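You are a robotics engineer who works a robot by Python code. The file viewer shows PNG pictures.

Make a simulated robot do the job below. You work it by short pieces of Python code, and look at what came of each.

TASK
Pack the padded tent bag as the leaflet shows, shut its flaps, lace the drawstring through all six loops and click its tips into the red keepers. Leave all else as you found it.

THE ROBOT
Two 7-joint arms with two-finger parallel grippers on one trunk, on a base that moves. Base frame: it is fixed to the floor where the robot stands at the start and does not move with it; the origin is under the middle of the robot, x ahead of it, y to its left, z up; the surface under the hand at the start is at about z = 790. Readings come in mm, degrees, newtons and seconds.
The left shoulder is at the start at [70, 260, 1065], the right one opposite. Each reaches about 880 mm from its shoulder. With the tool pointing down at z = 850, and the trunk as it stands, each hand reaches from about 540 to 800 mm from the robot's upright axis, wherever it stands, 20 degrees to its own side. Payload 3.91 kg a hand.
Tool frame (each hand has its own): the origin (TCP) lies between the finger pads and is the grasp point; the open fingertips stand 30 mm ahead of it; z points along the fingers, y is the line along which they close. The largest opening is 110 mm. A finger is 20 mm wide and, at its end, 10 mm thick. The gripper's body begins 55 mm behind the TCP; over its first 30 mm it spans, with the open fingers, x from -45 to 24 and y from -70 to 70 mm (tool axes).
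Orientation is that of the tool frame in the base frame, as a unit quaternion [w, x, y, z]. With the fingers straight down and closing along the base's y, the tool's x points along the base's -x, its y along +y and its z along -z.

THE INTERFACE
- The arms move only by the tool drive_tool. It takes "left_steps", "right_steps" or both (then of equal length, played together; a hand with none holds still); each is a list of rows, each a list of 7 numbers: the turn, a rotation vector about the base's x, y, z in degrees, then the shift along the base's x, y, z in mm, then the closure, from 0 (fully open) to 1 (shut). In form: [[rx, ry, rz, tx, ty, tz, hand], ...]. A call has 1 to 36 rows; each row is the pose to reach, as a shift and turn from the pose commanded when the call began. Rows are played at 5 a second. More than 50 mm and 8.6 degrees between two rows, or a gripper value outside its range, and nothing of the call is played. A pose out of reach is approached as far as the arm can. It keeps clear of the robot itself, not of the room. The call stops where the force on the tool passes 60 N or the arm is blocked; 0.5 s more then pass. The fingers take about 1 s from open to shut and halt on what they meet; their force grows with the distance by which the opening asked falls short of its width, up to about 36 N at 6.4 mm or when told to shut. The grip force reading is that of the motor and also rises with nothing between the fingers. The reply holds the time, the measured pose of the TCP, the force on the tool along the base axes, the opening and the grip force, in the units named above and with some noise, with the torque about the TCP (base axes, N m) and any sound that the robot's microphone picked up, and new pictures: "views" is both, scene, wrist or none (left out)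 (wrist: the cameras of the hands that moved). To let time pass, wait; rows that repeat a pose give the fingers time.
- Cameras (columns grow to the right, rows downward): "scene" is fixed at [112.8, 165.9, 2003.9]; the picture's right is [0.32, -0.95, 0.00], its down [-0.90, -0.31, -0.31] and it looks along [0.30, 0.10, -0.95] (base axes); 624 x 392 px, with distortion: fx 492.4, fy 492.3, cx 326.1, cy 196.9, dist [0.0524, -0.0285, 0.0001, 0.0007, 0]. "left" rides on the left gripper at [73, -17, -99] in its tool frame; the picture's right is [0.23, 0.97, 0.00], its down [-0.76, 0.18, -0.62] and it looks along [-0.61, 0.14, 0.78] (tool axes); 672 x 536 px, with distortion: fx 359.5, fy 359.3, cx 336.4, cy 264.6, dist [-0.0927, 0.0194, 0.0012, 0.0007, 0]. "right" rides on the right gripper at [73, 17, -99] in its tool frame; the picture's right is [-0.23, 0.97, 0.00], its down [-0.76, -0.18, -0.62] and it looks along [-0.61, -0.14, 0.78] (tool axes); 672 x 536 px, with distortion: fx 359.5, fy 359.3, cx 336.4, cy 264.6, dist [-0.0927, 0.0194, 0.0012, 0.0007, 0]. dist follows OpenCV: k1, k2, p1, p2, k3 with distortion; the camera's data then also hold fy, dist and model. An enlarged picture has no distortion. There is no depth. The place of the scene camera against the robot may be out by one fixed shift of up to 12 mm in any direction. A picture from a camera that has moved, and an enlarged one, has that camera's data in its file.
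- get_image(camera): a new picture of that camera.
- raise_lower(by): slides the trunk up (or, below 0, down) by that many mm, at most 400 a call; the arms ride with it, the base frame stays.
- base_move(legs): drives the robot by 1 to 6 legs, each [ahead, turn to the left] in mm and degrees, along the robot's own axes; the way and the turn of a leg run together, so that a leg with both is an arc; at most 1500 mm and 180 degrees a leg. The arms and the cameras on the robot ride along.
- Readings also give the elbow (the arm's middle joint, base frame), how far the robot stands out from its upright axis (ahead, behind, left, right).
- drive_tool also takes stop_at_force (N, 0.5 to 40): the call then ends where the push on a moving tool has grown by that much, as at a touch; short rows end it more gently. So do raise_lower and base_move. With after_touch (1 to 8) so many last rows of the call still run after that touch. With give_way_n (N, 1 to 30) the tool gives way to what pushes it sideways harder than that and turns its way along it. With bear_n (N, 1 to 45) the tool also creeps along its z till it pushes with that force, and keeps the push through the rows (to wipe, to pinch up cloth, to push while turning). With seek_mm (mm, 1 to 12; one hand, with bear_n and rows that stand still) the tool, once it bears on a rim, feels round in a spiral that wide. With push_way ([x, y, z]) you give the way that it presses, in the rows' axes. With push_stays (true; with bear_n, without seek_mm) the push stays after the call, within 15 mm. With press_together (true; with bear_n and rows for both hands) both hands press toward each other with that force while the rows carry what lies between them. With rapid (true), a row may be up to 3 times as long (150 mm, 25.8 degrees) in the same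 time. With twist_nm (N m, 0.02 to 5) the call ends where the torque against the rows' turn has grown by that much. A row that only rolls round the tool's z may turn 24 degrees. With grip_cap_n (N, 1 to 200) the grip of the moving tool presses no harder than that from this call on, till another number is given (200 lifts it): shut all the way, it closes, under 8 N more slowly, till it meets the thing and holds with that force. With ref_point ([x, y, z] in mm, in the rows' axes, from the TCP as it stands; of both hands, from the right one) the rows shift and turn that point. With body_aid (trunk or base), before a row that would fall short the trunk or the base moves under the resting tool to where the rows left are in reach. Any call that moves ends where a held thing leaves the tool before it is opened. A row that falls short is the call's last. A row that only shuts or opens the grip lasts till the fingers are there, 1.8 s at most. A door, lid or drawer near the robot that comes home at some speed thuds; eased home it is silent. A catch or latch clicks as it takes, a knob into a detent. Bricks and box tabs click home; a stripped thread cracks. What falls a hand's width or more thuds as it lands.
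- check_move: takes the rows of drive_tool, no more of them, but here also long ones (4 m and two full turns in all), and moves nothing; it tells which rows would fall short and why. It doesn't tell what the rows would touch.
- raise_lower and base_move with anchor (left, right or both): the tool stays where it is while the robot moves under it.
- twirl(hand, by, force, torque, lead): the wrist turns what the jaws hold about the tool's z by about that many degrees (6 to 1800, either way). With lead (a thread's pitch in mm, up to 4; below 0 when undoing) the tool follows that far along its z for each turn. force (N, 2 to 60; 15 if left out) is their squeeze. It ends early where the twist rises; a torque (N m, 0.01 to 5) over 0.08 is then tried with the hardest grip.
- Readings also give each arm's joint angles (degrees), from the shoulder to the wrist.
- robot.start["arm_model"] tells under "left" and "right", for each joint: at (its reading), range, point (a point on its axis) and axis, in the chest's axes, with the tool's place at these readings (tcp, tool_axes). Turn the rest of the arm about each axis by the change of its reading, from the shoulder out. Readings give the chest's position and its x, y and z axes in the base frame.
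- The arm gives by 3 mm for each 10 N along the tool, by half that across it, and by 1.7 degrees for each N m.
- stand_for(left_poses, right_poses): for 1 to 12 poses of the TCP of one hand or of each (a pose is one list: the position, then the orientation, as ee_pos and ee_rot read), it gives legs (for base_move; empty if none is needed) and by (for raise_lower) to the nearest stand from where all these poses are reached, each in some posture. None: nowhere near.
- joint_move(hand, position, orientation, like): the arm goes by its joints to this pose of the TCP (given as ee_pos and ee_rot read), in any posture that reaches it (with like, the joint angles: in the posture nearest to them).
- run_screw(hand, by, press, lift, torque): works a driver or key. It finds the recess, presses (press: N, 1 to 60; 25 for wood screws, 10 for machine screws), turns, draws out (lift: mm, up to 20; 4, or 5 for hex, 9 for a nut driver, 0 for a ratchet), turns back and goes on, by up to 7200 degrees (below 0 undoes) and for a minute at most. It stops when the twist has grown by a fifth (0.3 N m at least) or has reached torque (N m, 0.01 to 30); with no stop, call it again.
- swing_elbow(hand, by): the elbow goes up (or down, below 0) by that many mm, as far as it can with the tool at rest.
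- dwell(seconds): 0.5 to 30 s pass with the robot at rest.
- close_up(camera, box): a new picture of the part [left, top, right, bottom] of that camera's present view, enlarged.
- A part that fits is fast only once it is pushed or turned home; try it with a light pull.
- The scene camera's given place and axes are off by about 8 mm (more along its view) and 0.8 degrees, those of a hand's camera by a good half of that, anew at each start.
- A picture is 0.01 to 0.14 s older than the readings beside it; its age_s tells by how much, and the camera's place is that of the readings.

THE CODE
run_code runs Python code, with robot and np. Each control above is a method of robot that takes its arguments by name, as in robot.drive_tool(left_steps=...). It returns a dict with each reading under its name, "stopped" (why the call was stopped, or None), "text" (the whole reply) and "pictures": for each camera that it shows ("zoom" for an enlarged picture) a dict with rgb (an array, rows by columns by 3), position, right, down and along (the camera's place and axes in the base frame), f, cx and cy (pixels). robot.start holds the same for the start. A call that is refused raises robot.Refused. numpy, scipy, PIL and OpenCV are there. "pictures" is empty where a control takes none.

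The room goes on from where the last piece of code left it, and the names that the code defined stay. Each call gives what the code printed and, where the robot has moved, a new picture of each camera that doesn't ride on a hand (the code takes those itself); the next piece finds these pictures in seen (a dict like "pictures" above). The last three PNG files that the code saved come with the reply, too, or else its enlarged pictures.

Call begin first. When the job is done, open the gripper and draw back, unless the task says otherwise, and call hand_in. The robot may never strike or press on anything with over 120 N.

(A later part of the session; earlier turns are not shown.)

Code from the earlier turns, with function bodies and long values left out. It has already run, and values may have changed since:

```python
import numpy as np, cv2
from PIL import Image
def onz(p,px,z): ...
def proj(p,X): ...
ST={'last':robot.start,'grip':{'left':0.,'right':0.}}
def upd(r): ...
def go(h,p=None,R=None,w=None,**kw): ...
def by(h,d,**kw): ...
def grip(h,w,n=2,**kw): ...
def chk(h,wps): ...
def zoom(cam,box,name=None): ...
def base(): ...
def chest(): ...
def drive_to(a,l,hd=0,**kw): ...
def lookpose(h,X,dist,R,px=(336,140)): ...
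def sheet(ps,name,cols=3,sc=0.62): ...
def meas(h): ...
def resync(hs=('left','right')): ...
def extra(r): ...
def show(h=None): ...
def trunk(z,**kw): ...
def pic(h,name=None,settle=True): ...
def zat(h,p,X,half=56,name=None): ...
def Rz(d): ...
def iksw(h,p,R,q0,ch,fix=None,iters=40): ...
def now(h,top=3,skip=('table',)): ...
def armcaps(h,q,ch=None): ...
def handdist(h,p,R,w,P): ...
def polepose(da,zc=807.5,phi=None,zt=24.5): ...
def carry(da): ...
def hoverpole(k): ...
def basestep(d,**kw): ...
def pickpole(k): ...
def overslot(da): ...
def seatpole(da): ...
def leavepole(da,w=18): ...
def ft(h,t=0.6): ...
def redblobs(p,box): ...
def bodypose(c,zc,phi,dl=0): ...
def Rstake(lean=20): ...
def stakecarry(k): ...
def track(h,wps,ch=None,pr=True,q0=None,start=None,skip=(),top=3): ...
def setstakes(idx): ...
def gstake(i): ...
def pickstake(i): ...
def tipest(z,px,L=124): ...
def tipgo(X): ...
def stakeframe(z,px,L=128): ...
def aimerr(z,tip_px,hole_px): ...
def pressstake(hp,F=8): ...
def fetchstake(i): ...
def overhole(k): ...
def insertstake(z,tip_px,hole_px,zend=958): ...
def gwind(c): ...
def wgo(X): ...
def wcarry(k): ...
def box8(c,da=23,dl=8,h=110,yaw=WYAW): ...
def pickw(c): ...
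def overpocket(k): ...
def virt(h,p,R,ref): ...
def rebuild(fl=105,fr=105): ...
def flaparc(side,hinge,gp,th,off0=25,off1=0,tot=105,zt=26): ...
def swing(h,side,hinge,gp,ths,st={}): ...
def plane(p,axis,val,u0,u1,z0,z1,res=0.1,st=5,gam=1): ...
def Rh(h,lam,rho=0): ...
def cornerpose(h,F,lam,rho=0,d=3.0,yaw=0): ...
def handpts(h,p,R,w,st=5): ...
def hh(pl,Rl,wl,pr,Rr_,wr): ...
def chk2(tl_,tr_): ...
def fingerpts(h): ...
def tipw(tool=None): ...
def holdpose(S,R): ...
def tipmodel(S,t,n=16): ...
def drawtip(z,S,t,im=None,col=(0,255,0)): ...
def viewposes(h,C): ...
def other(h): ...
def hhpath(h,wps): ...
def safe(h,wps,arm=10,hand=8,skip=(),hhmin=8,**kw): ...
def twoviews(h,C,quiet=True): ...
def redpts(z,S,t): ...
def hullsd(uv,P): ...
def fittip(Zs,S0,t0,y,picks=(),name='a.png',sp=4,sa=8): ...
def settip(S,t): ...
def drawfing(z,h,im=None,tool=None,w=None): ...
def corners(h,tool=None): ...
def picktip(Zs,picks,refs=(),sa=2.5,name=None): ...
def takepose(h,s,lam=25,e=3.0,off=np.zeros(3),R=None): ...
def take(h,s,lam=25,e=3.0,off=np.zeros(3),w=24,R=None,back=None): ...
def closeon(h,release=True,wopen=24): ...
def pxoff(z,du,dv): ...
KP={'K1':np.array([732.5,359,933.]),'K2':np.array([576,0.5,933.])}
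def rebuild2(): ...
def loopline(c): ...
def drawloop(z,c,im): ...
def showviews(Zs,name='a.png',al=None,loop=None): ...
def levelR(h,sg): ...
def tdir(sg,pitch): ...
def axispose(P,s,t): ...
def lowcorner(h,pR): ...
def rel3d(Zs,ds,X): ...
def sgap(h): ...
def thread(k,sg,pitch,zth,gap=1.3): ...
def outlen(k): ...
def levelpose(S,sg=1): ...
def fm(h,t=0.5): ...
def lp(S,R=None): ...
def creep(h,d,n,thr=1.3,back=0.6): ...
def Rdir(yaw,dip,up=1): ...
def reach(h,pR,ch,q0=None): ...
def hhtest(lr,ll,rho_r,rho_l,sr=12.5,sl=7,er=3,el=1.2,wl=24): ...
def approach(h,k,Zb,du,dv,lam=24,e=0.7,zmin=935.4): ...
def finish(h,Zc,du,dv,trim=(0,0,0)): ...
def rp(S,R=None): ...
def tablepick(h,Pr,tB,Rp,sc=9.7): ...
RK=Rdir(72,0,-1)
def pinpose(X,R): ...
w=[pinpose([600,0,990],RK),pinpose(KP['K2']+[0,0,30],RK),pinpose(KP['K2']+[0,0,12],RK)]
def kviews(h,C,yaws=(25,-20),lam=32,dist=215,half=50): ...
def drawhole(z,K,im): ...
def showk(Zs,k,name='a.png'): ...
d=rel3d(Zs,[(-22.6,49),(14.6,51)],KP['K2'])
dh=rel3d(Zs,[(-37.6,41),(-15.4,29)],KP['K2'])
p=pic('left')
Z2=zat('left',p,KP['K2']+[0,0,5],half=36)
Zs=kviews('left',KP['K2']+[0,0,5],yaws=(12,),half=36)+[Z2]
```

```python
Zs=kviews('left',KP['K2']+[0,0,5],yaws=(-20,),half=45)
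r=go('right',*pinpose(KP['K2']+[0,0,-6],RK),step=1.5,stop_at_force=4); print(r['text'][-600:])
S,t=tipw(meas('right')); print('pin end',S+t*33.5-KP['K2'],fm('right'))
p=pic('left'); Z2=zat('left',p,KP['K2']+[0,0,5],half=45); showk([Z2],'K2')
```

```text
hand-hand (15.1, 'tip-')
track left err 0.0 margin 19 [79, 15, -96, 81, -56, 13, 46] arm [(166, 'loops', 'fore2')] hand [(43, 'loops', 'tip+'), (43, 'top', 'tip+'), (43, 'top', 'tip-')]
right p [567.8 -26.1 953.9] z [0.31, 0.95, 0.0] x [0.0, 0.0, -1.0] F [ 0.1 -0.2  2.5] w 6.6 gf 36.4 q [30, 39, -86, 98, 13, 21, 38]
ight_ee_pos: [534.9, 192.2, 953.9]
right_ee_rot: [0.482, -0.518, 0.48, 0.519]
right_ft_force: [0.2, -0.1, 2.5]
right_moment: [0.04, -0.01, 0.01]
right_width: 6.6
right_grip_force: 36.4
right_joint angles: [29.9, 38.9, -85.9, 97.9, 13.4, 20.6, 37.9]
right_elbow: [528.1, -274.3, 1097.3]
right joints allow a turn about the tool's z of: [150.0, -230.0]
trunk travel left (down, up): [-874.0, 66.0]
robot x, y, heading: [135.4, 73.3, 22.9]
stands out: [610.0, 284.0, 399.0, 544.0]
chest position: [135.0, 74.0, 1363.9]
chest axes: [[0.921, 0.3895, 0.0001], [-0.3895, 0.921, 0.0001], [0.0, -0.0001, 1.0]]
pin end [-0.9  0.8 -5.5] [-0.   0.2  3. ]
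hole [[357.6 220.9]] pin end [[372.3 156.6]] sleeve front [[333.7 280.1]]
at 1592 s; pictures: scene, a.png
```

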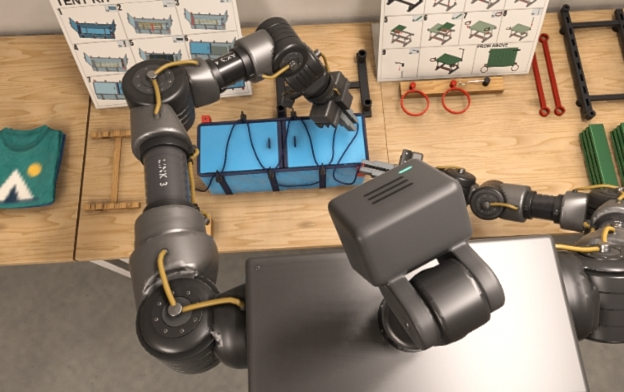

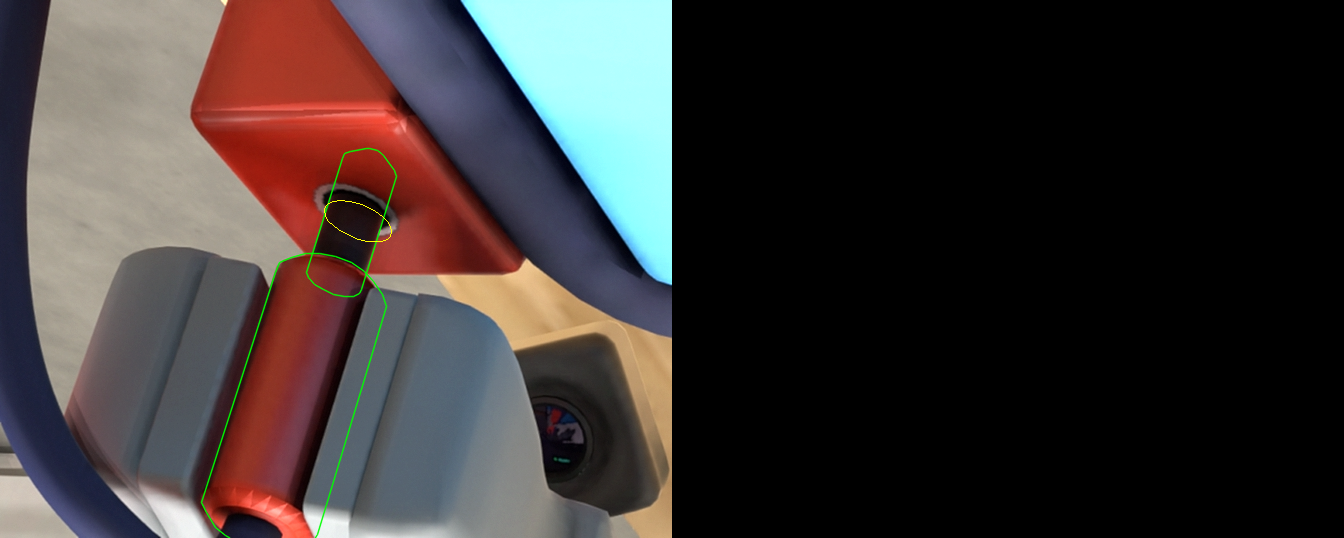

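```python
def pushin(h,k,R,depths,fmax=22):
    for dz in depths:
        r=go(h,*pinpose(KP[k]+[0,0,-dz],R),step=1.0,stop_at_force=fmax,quiet=True); F=fm(h); extra(ST['last'])
        S,t=tipw(meas(h)); print(dz,'pin end',S+t*33.5-KP[k],'F',F,'w',ST['last'][h+'_width'])
        if 'click' in r['text'] or r['stopped'] or F[2]>fmax-6: break
    return r
r=pushin('right','K2',RK,[7.5,9,10.5,12,13.5])
p=pic('left'); Z2=zat('left',p,KP['K2']+[0,0,5],half=45); showk([Z2],'K2')
```

```text
7.5 pin end [-0.9  0.4 -7.5] F [-1.2 -0.4  3.1] w 6.6
9 pin end [ 0.1  0.  -7.4] F [-1.6  0.   5.8] w 6.6
10.5 pin end [ 0.4  0.4 -8.2] F [-2.   0.7  6.3] w 6.6
12 pin end [ 0.1 -0.5 -8.6] F [-2.1  0.7  8. ] w 6.6
13.5 pin end [ -0.5   0.4 -10.8] F [-1.3  0.3  6.5] w 6.6
hole [[356.7 221.1]] pin end [[384.1 104.2]] sleeve front [[346.2 226.4]]
at 1598 s; pictures: scene, a.png
```

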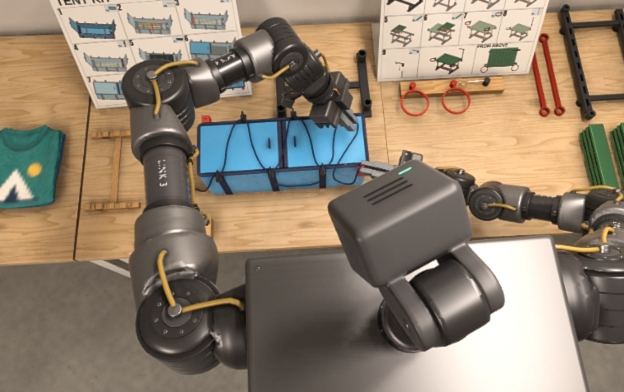

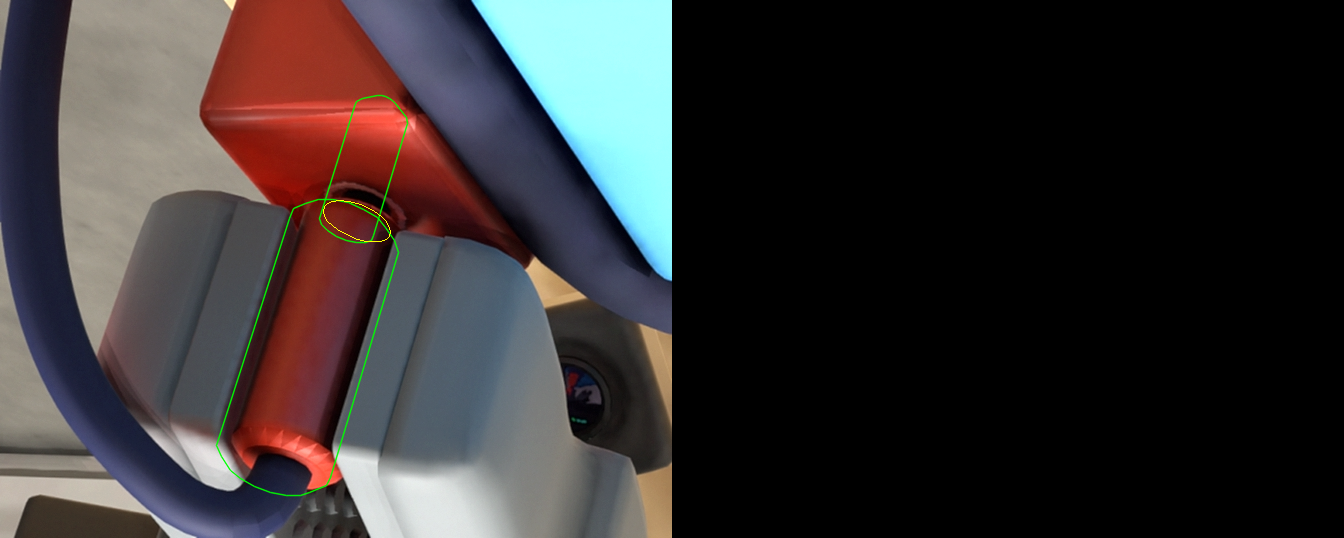

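```python
r=pushin('right','K2',RK,[14.5,15.5,16.5,17.5,18.5])
p=pic('left'); Z2=zat('left',p,KP['K2']+[0,0,5],half=45); Image.fromarray(cv2.convertScaleAbs(Z2['rgb'],alpha=1.5)).save('a.png')
```

```text
>> heard: snap
14.5 pin end [ -0.8  -0.1 -12.1] F [-2.6  1.3  6.6] w 6.6
15.5 pin end [ -0.8  -0.1 -12.4] F [-1.7  0.9  6.4] w 6.6
16.5 pin end [  0.8   0.4 -11.9] F [-2.1  1.4  9.3] w 6.6
17.5 pin end [  0.8   0.5 -12. ] F [-2.4 -2.1 11.9] w 6.6
18.5 pin end [  0.9   0.6 -11.9] F [-3.1 -1.8 13.8] w 6.6
at 1604 s; pictures: scene, a.png
```

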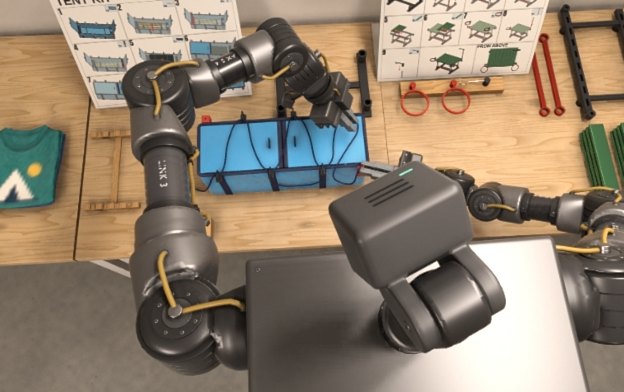

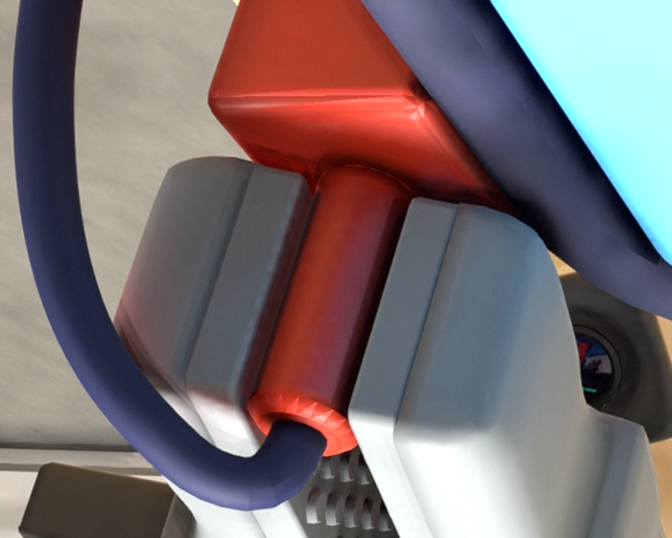

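```python
def setdepth(h,k,R,dz):
    r=go(h,*pinpose(KP[k]+[0,0,-dz],R),step=1.0,quiet=True); F=fm(h); extra(ST['last'])
    S,t=tipw(meas(h)); print(dz,'pin end',S+t*33.5-KP[k],'F',F); return F
for dz in (15,13,12,11.2,10.4):
    F=setdepth('right','K2',RK,dz)
    if F[2]<-1.8: break
```

```text
15 pin end [  0.9   0.5 -12. ] F [-3.   0.8  8.1]
13 pin end [  0.8   0.4 -12. ] F [0.7 0.2 3.3]
12 pin end [  0.9   0.5 -11.9] F [-0.   3.1  0.6]
11.2 pin end [  0.8   0.4 -11.9] F [ 0.1  3.6 -1.7]
10.4 pin end [ -0.2   0.4 -13.5] F [ 0.6  2.7 -3.8]
at 1609 s; pictures: scene
```

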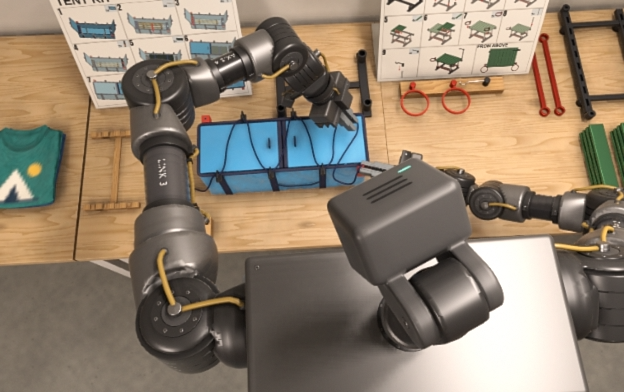

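```python
for dz in (14,12.3): F=setdepth('right','K2',RK,dz)
r=grip('right',22,n=5)
r=by('right',-RK[:,2]*25+[0,0,3],step=4,stop_at_force=3,quiet=True)
r=by('right',-RK[:,2]*50+[0,0,30],step=12,stop_at_force=4)
p=pic('left'); Z2=zat('left',p,KP['K2']+[0,0,10],half=60); Image.fromarray(cv2.convertScaleAbs(Z2['rgb'],alpha=1.5)).save('a.png')
z2=zoom('scene',[300,95,420,205],'b.png')
```

```text
14 pin end [ -0.1   0.5 -13.5] F [-0.6  1.4  3.7]
12.3 pin end [ -0.2   0.5 -13.5] F [-0.6  2.3  3.3]
right w 21.8 gf 0.1 F [ 0.1 -0.1 -0.7]
right p [544.5 -98.1 980. ] z [0.31, 0.95, 0.0] x [0.0, 0.0, -1.0] F [ 0.4  0.4 -1.2] w 21.8 gf 0.1 q [29, 50, -86, 106, 14, 24, 39]
at 1618 s; pictures: scene, a.png, b.png
```

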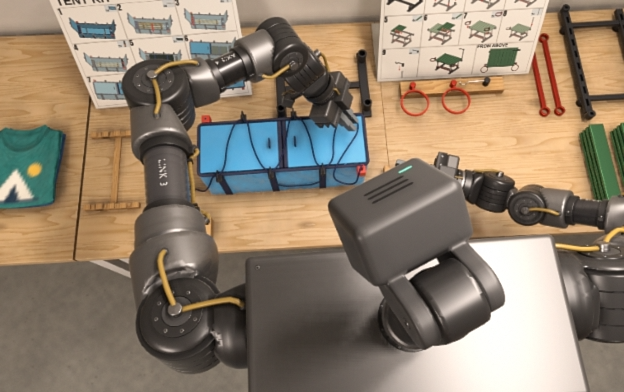

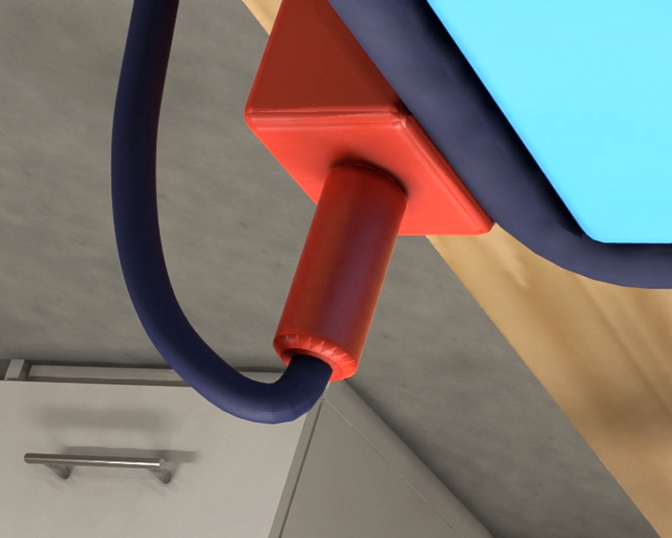

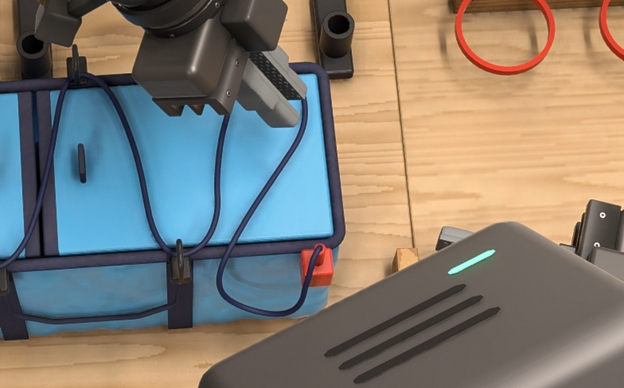

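```python
safe('left',[(np.array([600,260,1110.]),Rh('left',22),30)],quiet=True)
safe('right',[(np.array([570,-140,1060.]),RK,30),(np.array([590,-130,1090.]),Rz(-10)@Rh('right',50),30),(np.array([580,-90,1110.]),Rh('right',20),30)],step=30)
c,Rch=chest(); print(c)
RK1=Rdir(-72,0,-1)
for (ba,bl) in [(150,260),(150,320),(150,360)]:
    ch=(c+np.array([ba-c[0],bl-c[1],0]),Rch); out=[]
    for yaw in (-90,-80,-72,-60):
        R=Rdir(yaw,0,-1); out.append(reach('left',(KP['K1']+[0,0,25]-R@np.array([0,0,26]),R),ch,[31,40,-86,101,13,18,39]))
    vs=[]
    for y in (25,-20):
        Ra=Rz(-y)@Rh('right',32); vs.append(reach('right',(lookpose('right',KP['K1'],215,Ra,(336-150*np.sign(y),150)),Ra),ch))
    print(ba,bl,out,vs,reach('left',(np.array([620,510,820.]),Rh('left',0)),ch))
```

```text
track left err 0.0 margin 21 [95, 52, -99, 121, -63, 8, 70] arm [(175, 'loops', 'fore2')] hand [(44, 'loops', 'tip+'), (52, 'top', 'tip+'), (52, 'top', 'tip-')]
track right err 0.0 margin 18 [96, 32, -99, 125, -62, -1, 93] arm [(161, 'table', 'fore2')] hand [(86, 'top', 'tip-'), (87, 'top', 'tip+'), (90, 'keepers', 'tip+')]
right p [ 581.1  -89.2 1109.6] z [0.0, 0.33, -0.94] x [-0.01, -0.94, -0.33] F [-0.5  0.2  0.2] w 29.6 gf 0.1 q [90, 32, -90, 125, -70, -2, 93]
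[ 152.7   18.3 1363.2]
150 260 [(0.0, 43, 44), (0.0, 53, 59), (0.0, 56, 68), (0.0, 57, 78)] [(0.0, 27, 91), (39.9, 0, 21)] (0.0, 21, 82)
150 320 [(0.0, 43, 45), (0.0, 48, 59), (0.0, 50, 68), (0.0, 51, 78)] [(0.0, 27, 100), (30.0, 0, 10)] (0.0, 20, 80)
150 360 [(0.0, 39, 44), (0.0, 44, 59), (0.0, 46, 67), (0.0, 47, 76)] [(0.0, 28, 104), (0.0, 6, 21)] (0.0, 19, 78)
at 1624 s; pictures: scene
```

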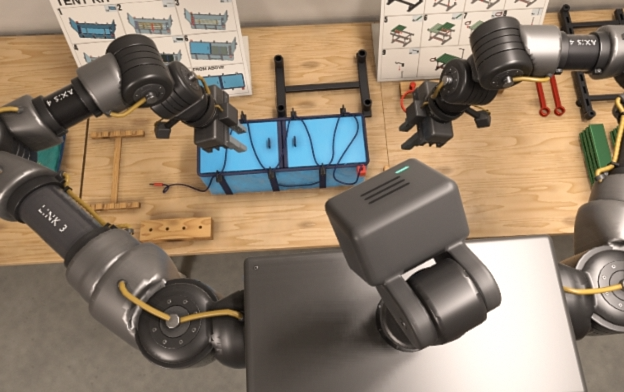

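```python
r=upd(robot.base_move(legs=[[-130,0]])); print(r['stopped'])
drive_to(90,340); r=upd(robot.base_move(legs=[[60,0]])); print(r['stopped']); r=upd(robot.dwell(seconds=1)); resync(); base(); show()
```

```text
None
[[0, 77.79410274973206], [333.33131649052376, 0], [0, -78.29410274973206]]
None
base [ 88.1 345.7] -0.3999999999999986 chest [  90.   344.5 1362.5] [-873.0, 67.0] [505.0, 284.0, 606.0, 496.0]
None
base [147.9 343. ] 0.0 chest [ 151.1  343.8 1364.8] [-873.0, 67.0] [505.0, 284.0, 606.0, 497.0]
left p [ 599.9  578.7 1110.1] z [-0.01, -0.37, -0.93] x [0.01, 0.93, -0.37] F [0.8 0.3 0.1] w 30.1 gf 0.0 q [90, 52, -91, 121, -69, 8, 70]
right p [ 577.4  230.1 1109.9] z [0.01, 0.34, -0.94] x [-0.02, -0.94, -0.34] F [0.5 0.1 0.3] w 29.6 gf 0.1 q [90, 32, -90, 125, -70, -2, 93]
at 1637 s; pictures: scene
```

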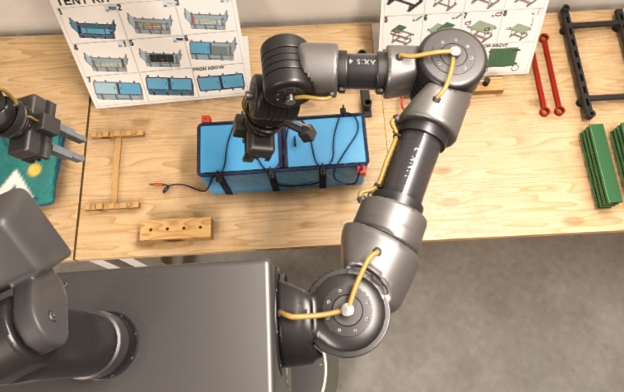

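```python
trunk(1315)
R=Rh('left',0)
safe('left',[(np.array([620,530,980.]),Rh('left',5),30),(np.array([622,522,865.]),R,36)],step=25)
p1=pic('left','b.png'); Z1=zat('left',p1,np.array([624,510,794.]),half=110); Image.fromarray(cv2.convertScaleAbs(Z1['rgb'],alpha=1.4)).save('a.png')
```

```text
base [148. 343.] 0.0 chest [ 150.8  342.4 1313.1] [-823.0, 117.0] [505.0, 284.0, 606.0, 497.0]
track left err 0.0 margin 18 [78, 24, -110, 97, -66, -14, 73] arm [(137, 'top', 'fore2')] hand [(46, 'table', 'tip+'), (46, 'table', 'tip-'), (71, 'table', 'fin+')]
left p [624.4 521.8 864.2] z [-0.0, 0.0, -1.0] x [0.0, 1.0, 0.0] F [ 0.1 -0.1  0.5] w 36.4 gf 0.1 q [79, 24, -111, 97, -66, -13, 72]
at 1642 s; pictures: scene, b.png, a.png
```

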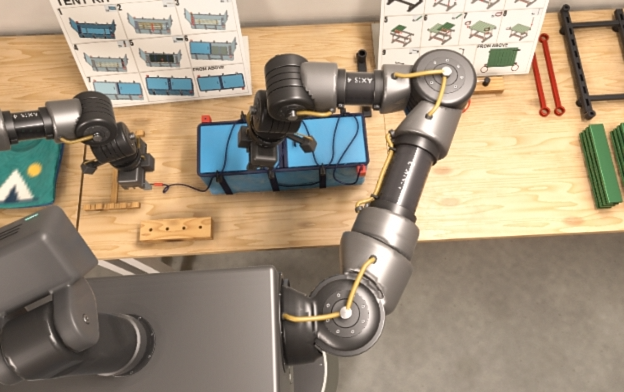

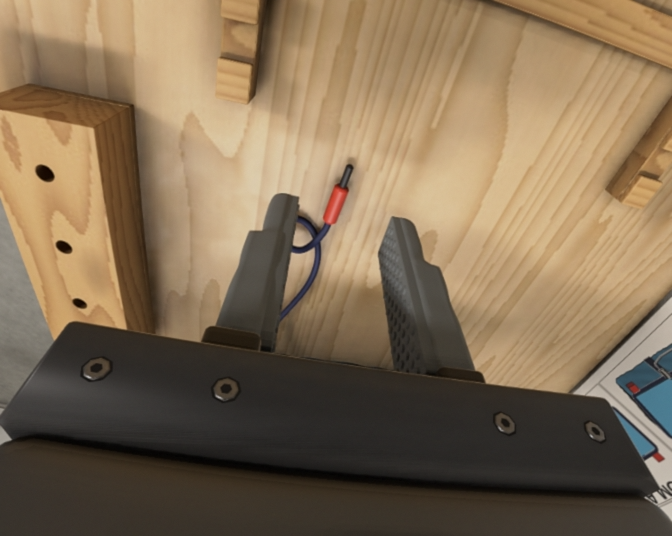

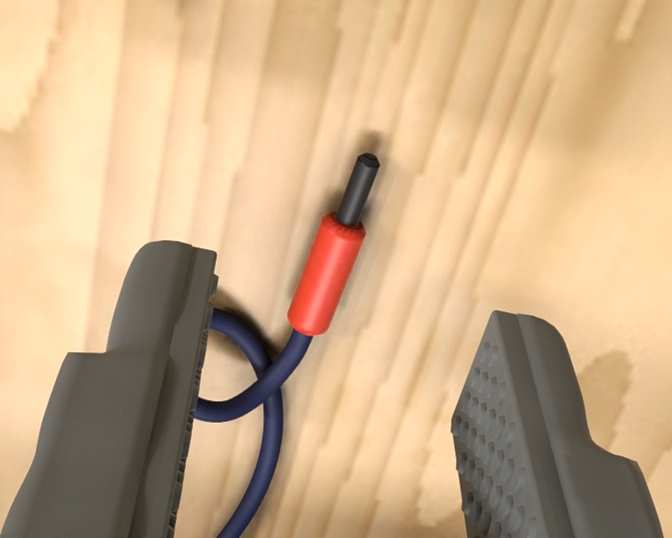

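```python
Pr=onz(Z1,(306,326),794.2); Pp=onz(Z1,(369,156),794.2); print(Pr,Pp,np.linalg.norm(Pp-Pr))
C=(Pr+Pp)/2
Ra=Rz(35)@Rh('left',15); pa=lookpose('left',C,200,Ra,(500,150))
safe('left',[(np.array([615,530,900.]),R,10),(pa,Ra,10)],quiet=True)
p2=pic('left'); Z2=zat('left',p2,C,half=50); Z1b=zat('left',p1,C,half=60)
tA=(Pp-Pr)/np.linalg.norm(Pp-Pr)
sheet([drawtip(z,Pr,tA,cv2.convertScaleAbs(z['rgb'],alpha=1.4)) for z in (Z1b,Z2)],'a.png',cols=2,sc=1)
```

```text
[621.  498.6 794.2] [624.3 532.4 794.2] 33.91618236779184
track left err 0.0 margin 17 [68, 29, -101, 115, -63, -33, 113] arm [(132, 'top', 'fore2')] hand [(35, 'holder', 'tip-'), (46, 'holder', 'fin-'), (50, 'holder', 'tip+')]
at 1644 s; pictures: scene, a.png
```

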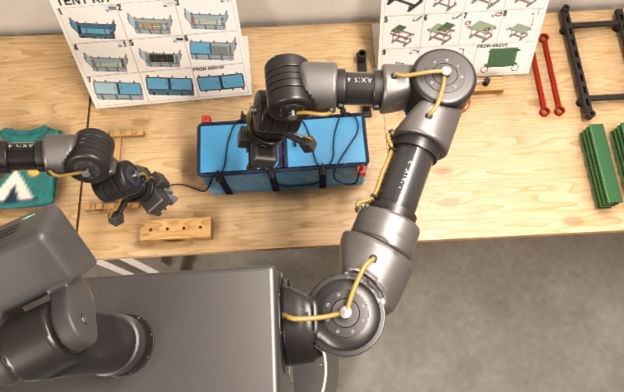

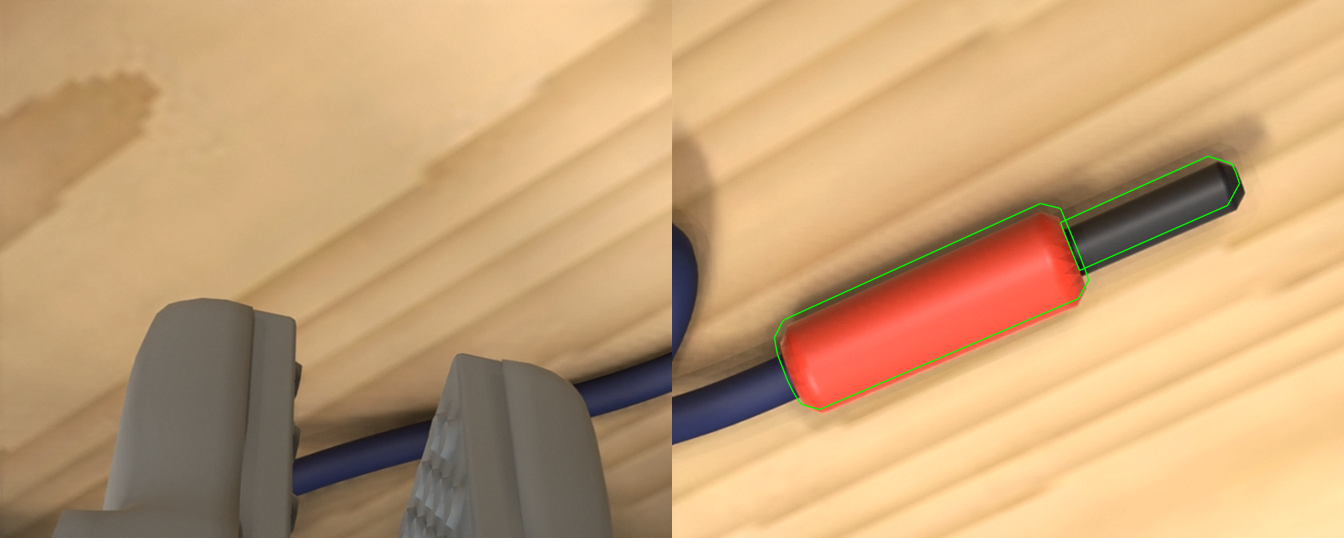

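```python
hd=np.degrees(np.arctan2(tA[1],tA[0])); Rp=Rz(hd-90)@Rh('left',0); print(hd,Rp[:,0])
Pr2=Pr+tA*0.4
safe('left',[(np.array([615,530,900.]),Rp,20),(Pr2+tA*10+[0,0,50],Rp,20)],step=20,quiet=True)
tablepick('left',Pr2,tA,Rp,sc=10.0)
```

```text
84.49539342808883 [0.1 1.  0. ]
track left err 0.0 margin 17 [75, 22, -109, 94, -66, -16, 66] arm [(114, 'top', 'fore2')] hand [(25, 'table', 'tip+'), (25, 'table', 'tip-'), (40, 'holder', 'tip-')]
   >> stopped in row 6 (left hand): the force on the tool changed by as much as was asked; the commanded pose now lies on the row's line, as far along as the tool got
STOPPED stopped in row 6 (left hand): the force on the tool changed by as much as was asked; the commanded pose now lies on the row's line, as far along as the tool got
[ 0.5 -0.6 -0.1] [ 0.  -1.7 29.8]
left w 6.8 gf 35.8 F [ 0.3 -0.2  1.1]
{'h': 'left', 'S': array([-10.3,   0. ,  25.9]), 't': array([ 1.,  0., -0.]), 'off': 0}
left p [620.4 510.5 844.8] z [0.0, 0.0, -1.0] x [0.09, 1.0, 0.0] F [0.4 0.3 0.2] w 6.8 gf 36.2 q [75, 22, -110, 94, -65, -15, 66]
at 1655 s; pictures: scene, a.png
```

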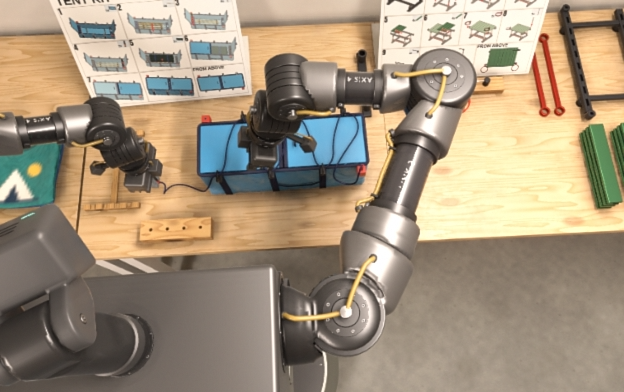

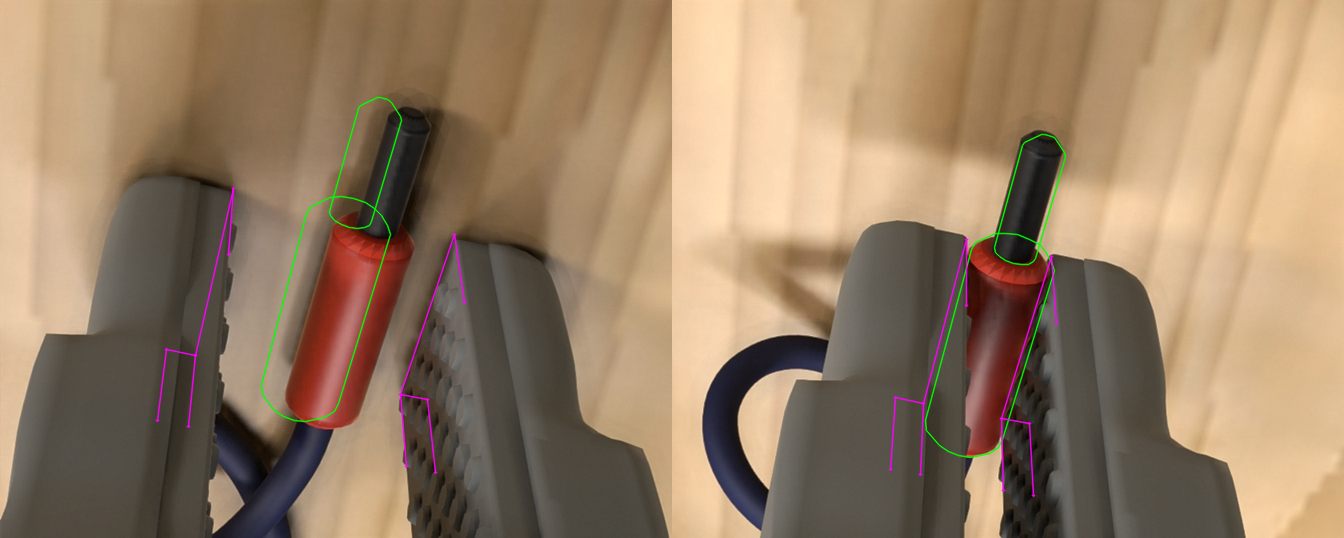

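```python
RK1=Rdir(-80,0,-1)
safe('right',[(np.array([600,130,1110.]),Rh('right',25),10)],quiet=True)
w=[(np.array([620,510,980.]),Rp,None),(np.array([640,500,1040.]),Rz(5)@Rh('left',45),None),(np.array([660,470,1080.]),RK1,None)]
r=chk('left',w)
r=safe('left',w,step=15,stop_at_force=4); print(outlen('N1'))
z1=zoom('scene',[110,80,270,205],'a.png')
w=[pinpose([690,400,1140],RK1)]
r=safe('left',w,step=10,stop_at_force=3); print(outlen('N1'))
z2=zoom('scene',[130,60,290,205],'b.png')
```

```text
track right err 0.0 margin 19 [101, 50, -98, 123, -62, 13, 76] arm [(246, 'loops', 'fore2')] hand [(83, 'loops', 'tip+'), (83, 'loops', 'tip-'), (99, 'tabs', 'tip-')]
every row is in reach
track left err 0.0 margin 17 [42, 50, -61, 104, -16, 29, 55] arm [(130, 'top', 'fore2')] hand [(48, 'table', 'tip-'), (49, 'table', 'tip+'), (73, 'table', 'fin-')]
left p [ 660.5  472.  1079.4] z [0.18, -0.98, 0.0] x [0.0, -0.0, -1.0] F [-1.1 -0.8  0.1] w 6.8 gf 36.2 q [56, 53, -84, 105, 2, 29, 61]
206.65988992822187
track left err 0.0 margin 36 [57, 47, -69, 108, -12, 20, 67] arm [(262, 'table', 'fore2')] hand [(165, 'top', 'tip+'), (165, 'top', 'tip-'), (169, 'walls', 'tip-')]
left p [ 684.9  426.6 1163.1] z [0.17, -0.99, 0.0] x [0.0, -0.0, -1.0] F [-1.5  0.9  0. ] w 6.8 gf 36.0 q [64, 48, -80, 108, -3, 21, 69]
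265.9143107598008
at 1672 s; pictures: scene, a.png, b.png
```

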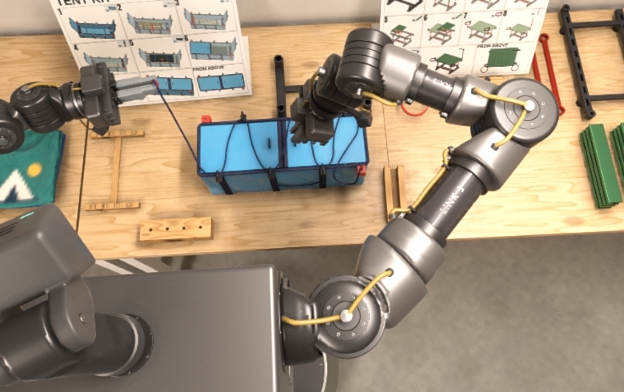

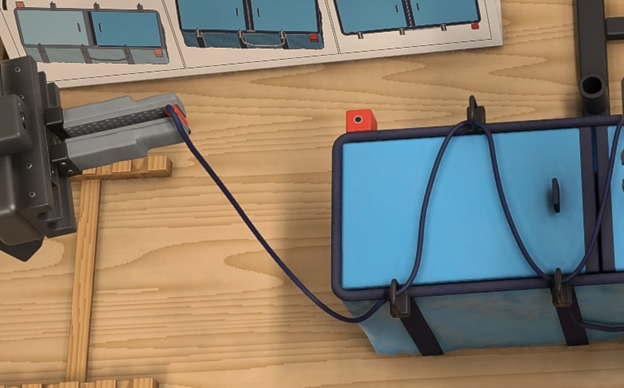

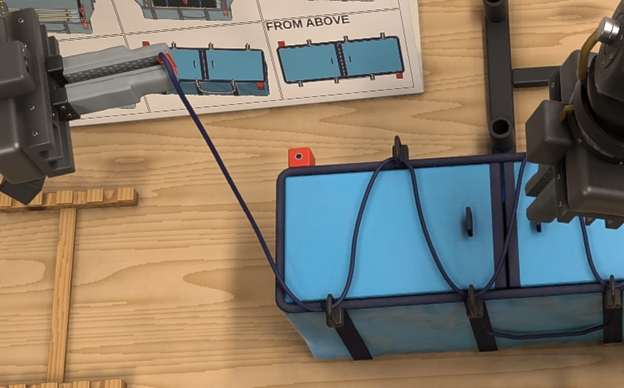

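```python
KP['K1']=np.array([732.5,359,935.7])
w=[pinpose([690,340,1140],RK1),pinpose([705,320,1050],RK1),pinpose([725,335,995],RK1),pinpose(KP['K1']+[0,0,30],RK1),pinpose(KP['K1']+[0,0,12],RK1)]
r=safe('left',w,step=12,stop_at_force=3.5)
z2=zoom('scene',[150,90,290,195],'b.png')
Zs=kviews('right',KP['K1']+[0,0,12],yaws=(25,-6)); showk(Zs,'K1')
```

```text
track left err 0.0 margin 36 [44, 28, -66, 73, -19, 37, 41] arm [(132, 'table', 'fore2')] hand [(26, 'top', 'fin-'), (27, 'top', 'fin+'), (27, 'top', 'tip-')]
left p [728.3 383.7 971.4] z [0.17, -0.99, -0.0] x [0.0, 0.0, -1.0] F [-0.4 -0.5 -0.5] w 6.8 gf 35.3 q [51, 30, -86, 74, 3, 38, 55]
track right err 0.0 margin 21 [84, 16, -93, 107, -57, -19, 108] arm [(197, 'loops', 'fore2')] hand [(69, 'top', 'tip+'), (69, 'top', 'tip-'), (71, 'loops', 'tip+')]
hand-hand (13.3, 'tip+')
track right err 0.0 margin 27 [87, 4, -104, 42, -57, 34, 41] arm [(181, 'loops', 'fore2')] hand [(59, 'keepers', 'tip+'), (60, 'keepers', 'tip-'), (60, 'top', 'tip+')]
hole [[351.4 154.5]] pin end [[343.5 273.8]] sleeve front [[338.1 392.7]]
hole [[285.  158.9]] pin end [[325.6 277.4]] sleeve front [[366.1 396.3]]
at 1689 s; pictures: scene, b.png, a.png
```

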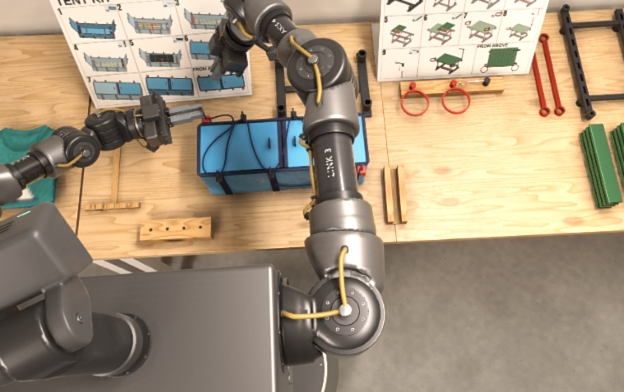

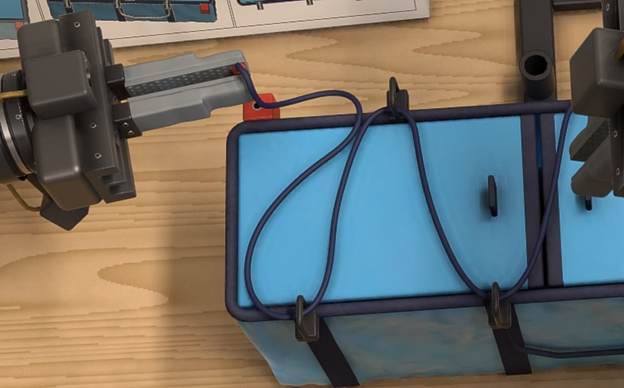

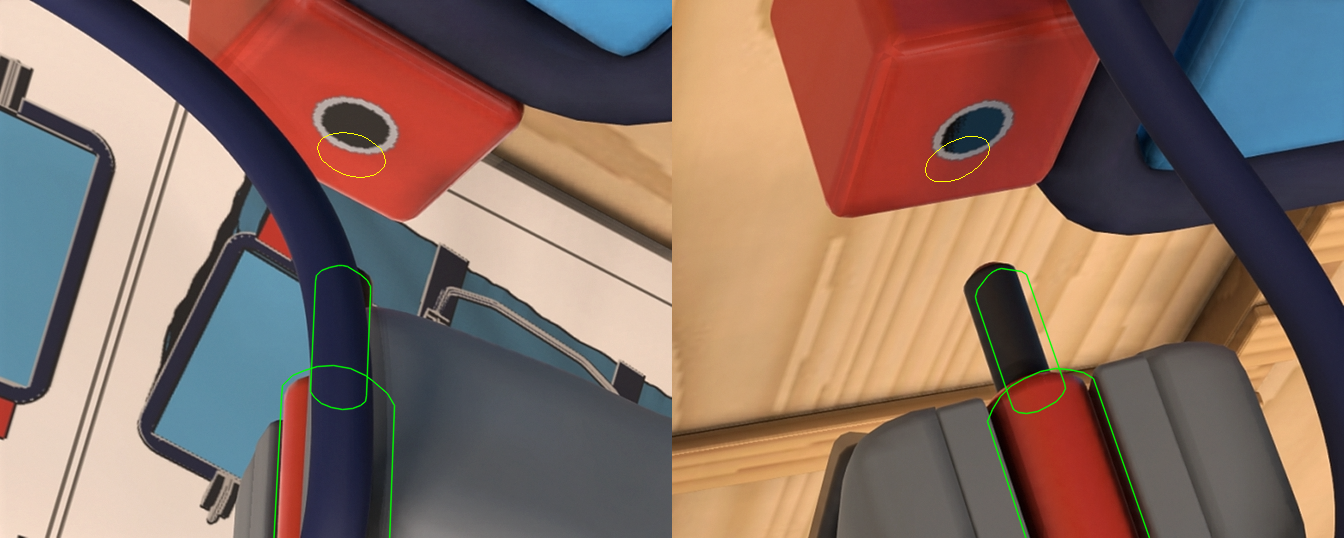

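```python
d=rel3d(Zs,[(3.6,-26),(26,-23)],KP['K1']); print(KP['K1']+d)
KP['K1']=KP['K1']+d
r=go('left',*pinpose(KP['K1']+[0,0,3],RK1),step=2,stop_at_force=2.5)
p=pic('right'); Z2=zat('right',p,KP['K1']+[0,0,5],half=36)
Zs=kviews('right',KP['K1']+[0,0,5],yaws=(12,),half=36)+[Z2]; showk(Zs,'K1')
```

```text
rel [-2.1 -0.9 -0.9] resid px [-0.4 -1.5 -0.2  1.6]
[730.4 358.1 934.8]
left p [726.9 384.1 959.6] z [0.17, -0.99, -0.01] x [0.0, 0.01, -1.0] F [ 0.4 -0.2 -0.1] w 6.8 gf 36.1 q [51, 29, -88, 72, 5, 39, 55]
hand-hand (23.8, 'tip-')
track right err 0.0 margin 27 [81, 20, -91, 105, -56, -11, 90] arm [(180, 'loops', 'fore2')] hand [(55, 'top', 'tip+'), (57, 'top', 'tip-'), (58, 'keepers', 'tip+')]
hole [[342.2 205.3]] pin end [[340.1 244. ]] sleeve front [[333.4 405.9]]
hole [[305.1 205.1]] pin end [[311.2 242.7]] sleeve front [[366.4 401.7]]
at 1694 s; pictures: scene, a.png
```

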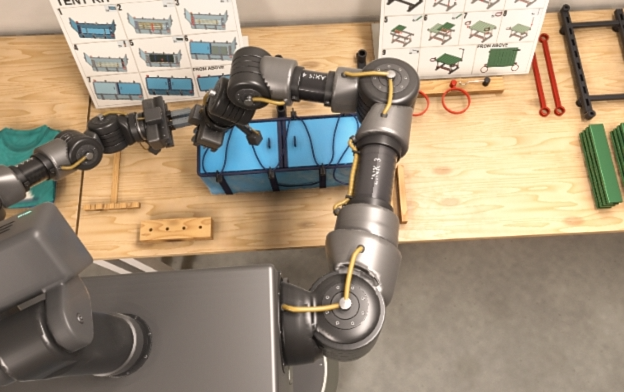

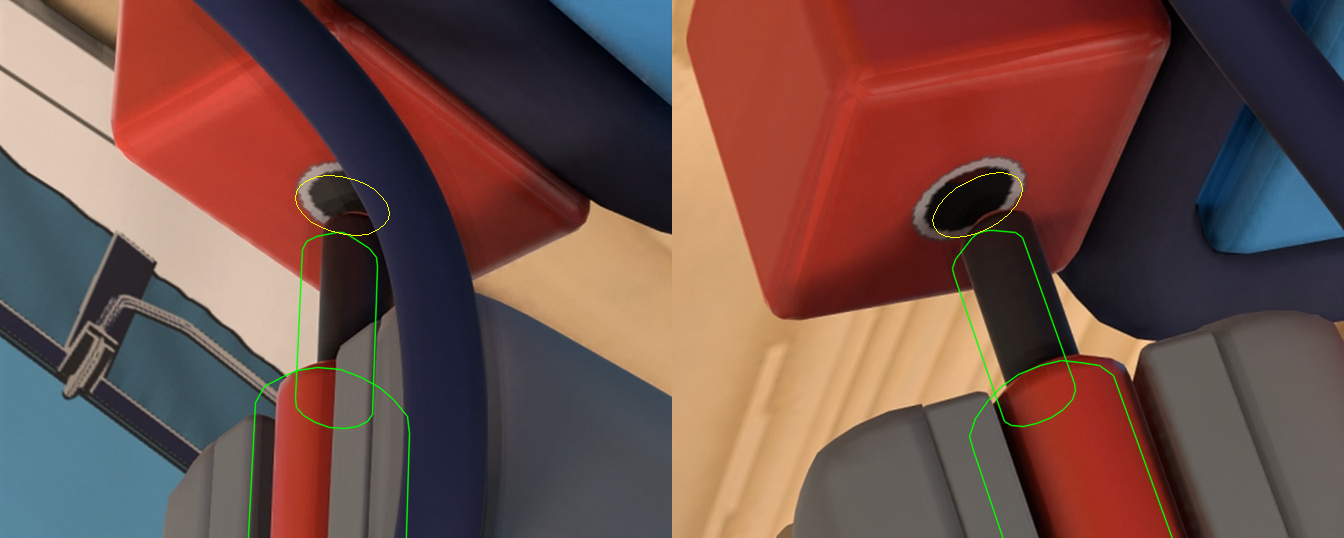

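```python
d=rel3d(Zs,[(-8,12),(-20,14)],KP['K1']); KP['K1']=KP['K1']+d; print(KP['K1'])
r=go('left',*pinpose(KP['K1']+[0,0,2.2],RK1),step=2,stop_at_force=2.5,quiet=True)
Zs=kviews('right',KP['K1']+[0,0,5],yaws=(-6,),half=36)
r=go('left',*pinpose(KP['K1']+[0,0,-5.5],RK1),step=1.5,stop_at_force=4)
S,t=tipw(meas('left')); print('pin end',S+t*33.5-KP['K1'],fm('left'))
p=pic('right'); Z2=zat('right',p,KP['K1']+[0,0,5],half=45); sheet([Zs[0]['rgb'],Z2['rgb']],'a.png',cols=2,sc=1)
```

```text
rel [1.1 0.5 0.2] resid px [ 0.5  2.2  0.1 -2.3]
[731.5 358.5 935. ]
hand-hand (21.6, 'tip+')
track right err 0.0 margin 27 [86, 4, -104, 42, -57, 34, 41] arm [(176, 'loops', 'fore2')] hand [(51, 'top', 'tip+'), (53, 'top', 'tip-'), (54, 'keepers', 'tip+')]
   >> stopped in row 5 (left hand): the force on the tool changed by as much as was asked; the commanded pose now lies on the row's line, as far along as the tool got
STOPPED stopped in row 5 (left hand): the force on the tool changed by as much as was asked; the commanded pose now lies on the row's line, as far along as the tool got
left p [726.5 383.3 956.5] z [0.17, -0.99, 0.0] x [-0.0, -0.0, -1.0] F [-0.7 -0.9 -0.4] w 6.8 gf 36.1 q [50, 28, -87, 70, 5, 40, 55]
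pin end [-0.6 -0.8 -1.6] [-0.5 -0.1 -0.9]
at 1699 s; pictures: scene, a.png
```

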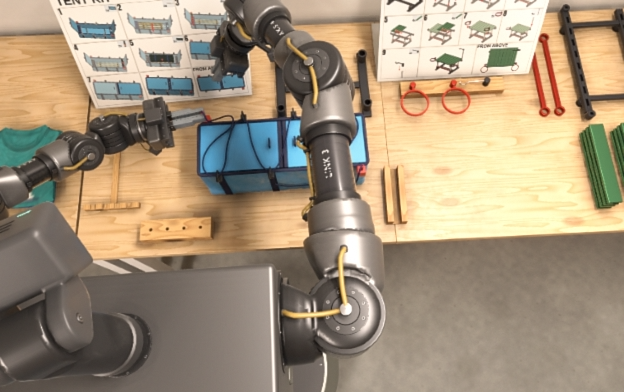

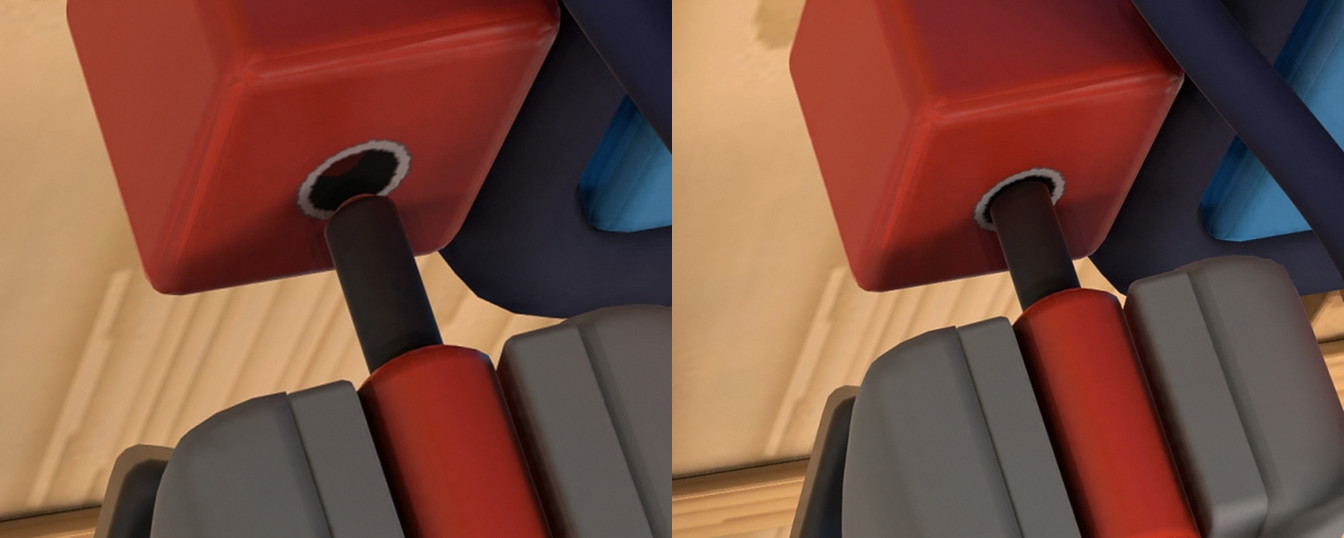

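```python
KP['K1']=KP['K1']+[-0.3,-0.5,0]
def pushin(h,k,R,depths,fmax=22):
    snap=False
    for dz in depths:
        r=go(h,*pinpose(KP[k]+[0,0,-dz],R),step=1.0,stop_at_force=fmax,quiet=True); F=fm(h); extra(ST['last'])
        snap|=('snap' in r['text']) or ('snap' in ST['last']['text'])
        S,t=tipw(meas(h)); print(dz,'pin end',S+t*33.5-KP[k],'F',F,'w',ST['last'][h+'_width'])
        if r['stopped'] or F[2]>12 or np.linalg.norm(F[:2])>4.5: break
    return r
r=pushin('left','K1',RK1,[3,4.5,6,7.5,9,10.5])
p=pic('right'); Z2=zat('right',p,KP['K1']+[0,0,5],half=45); Image.fromarray(Z2['rgb']).save('a.png')
```

```text
3 pin end [-0.3 -0.3 -2.2] F [ 0.8 -0.8  1. ] w 6.8
4.5 pin end [ 0.5  0.9 -3.2] F [ 0.4 -0.1  2.6] w 6.8
6 pin end [ 0.6  1.4 -6. ] F [0.6 0.6 3. ] w 6.8
7.5 pin end [ 0.3  1.5 -5.6] F [0.1 1.7 4.6] w 6.8
9 pin end [ 0.4  1.1 -7.4] F [-0.6  0.7  5.3] w 6.8
10.5 pin end [ 0.3  1.1 -7.8] F [0.  0.6 6.9] w 6.8
at 1706 s; pictures: scene, a.png
```

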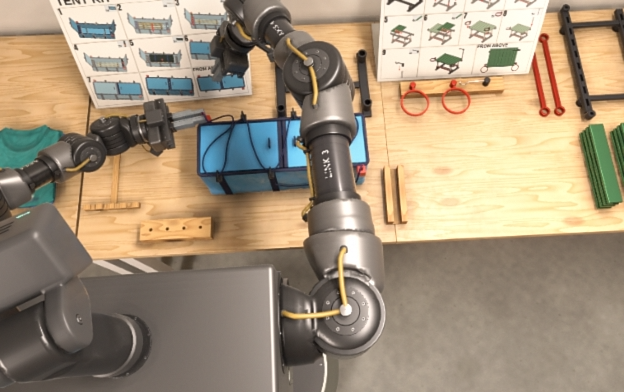

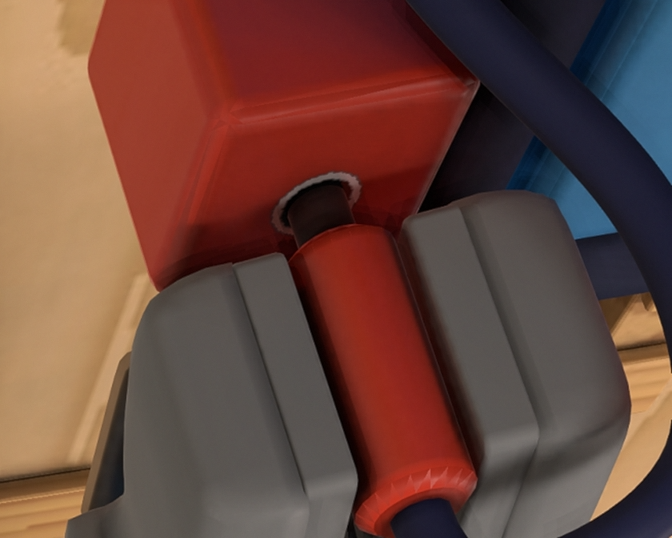

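```python
r=pushin('left','K1',RK1,[12,13.5,14.5,15.5,16.5,17.5,18.5])
p=pic('right'); Z2=zat('right',p,KP['K1']+[0,0,5],half=45); Image.fromarray(Z2['rgb']).save('a.png')
```

```text
12 pin end [-0.5  0.3 -7.5] F [-0.4  1.9  8.7] w 6.8
   >> heard: snap
13.5 pin end [  0.4  -0.1 -11.3] F [0.  0.3 5.6] w 6.8
14.5 pin end [ -0.4   0.5 -12.4] F [-0.2  0.9  5.7] w 6.8
15.5 pin end [ -0.4   0.5 -12.6] F [0.3 0.6 8.7] w 6.8
16.5 pin end [ -0.3   0.5 -12.6] F [-1.2  1.3  8.6] w 6.8
17.5 pin end [ -0.3   0.4 -12.5] F [-0.6  0.7  9.7] w 6.8
18.5 pin end [ -0.3   0.4 -12.7] F [ 0.5  0.9 11.3] w 6.8
at 1714 s; pictures: scene, a.png
```

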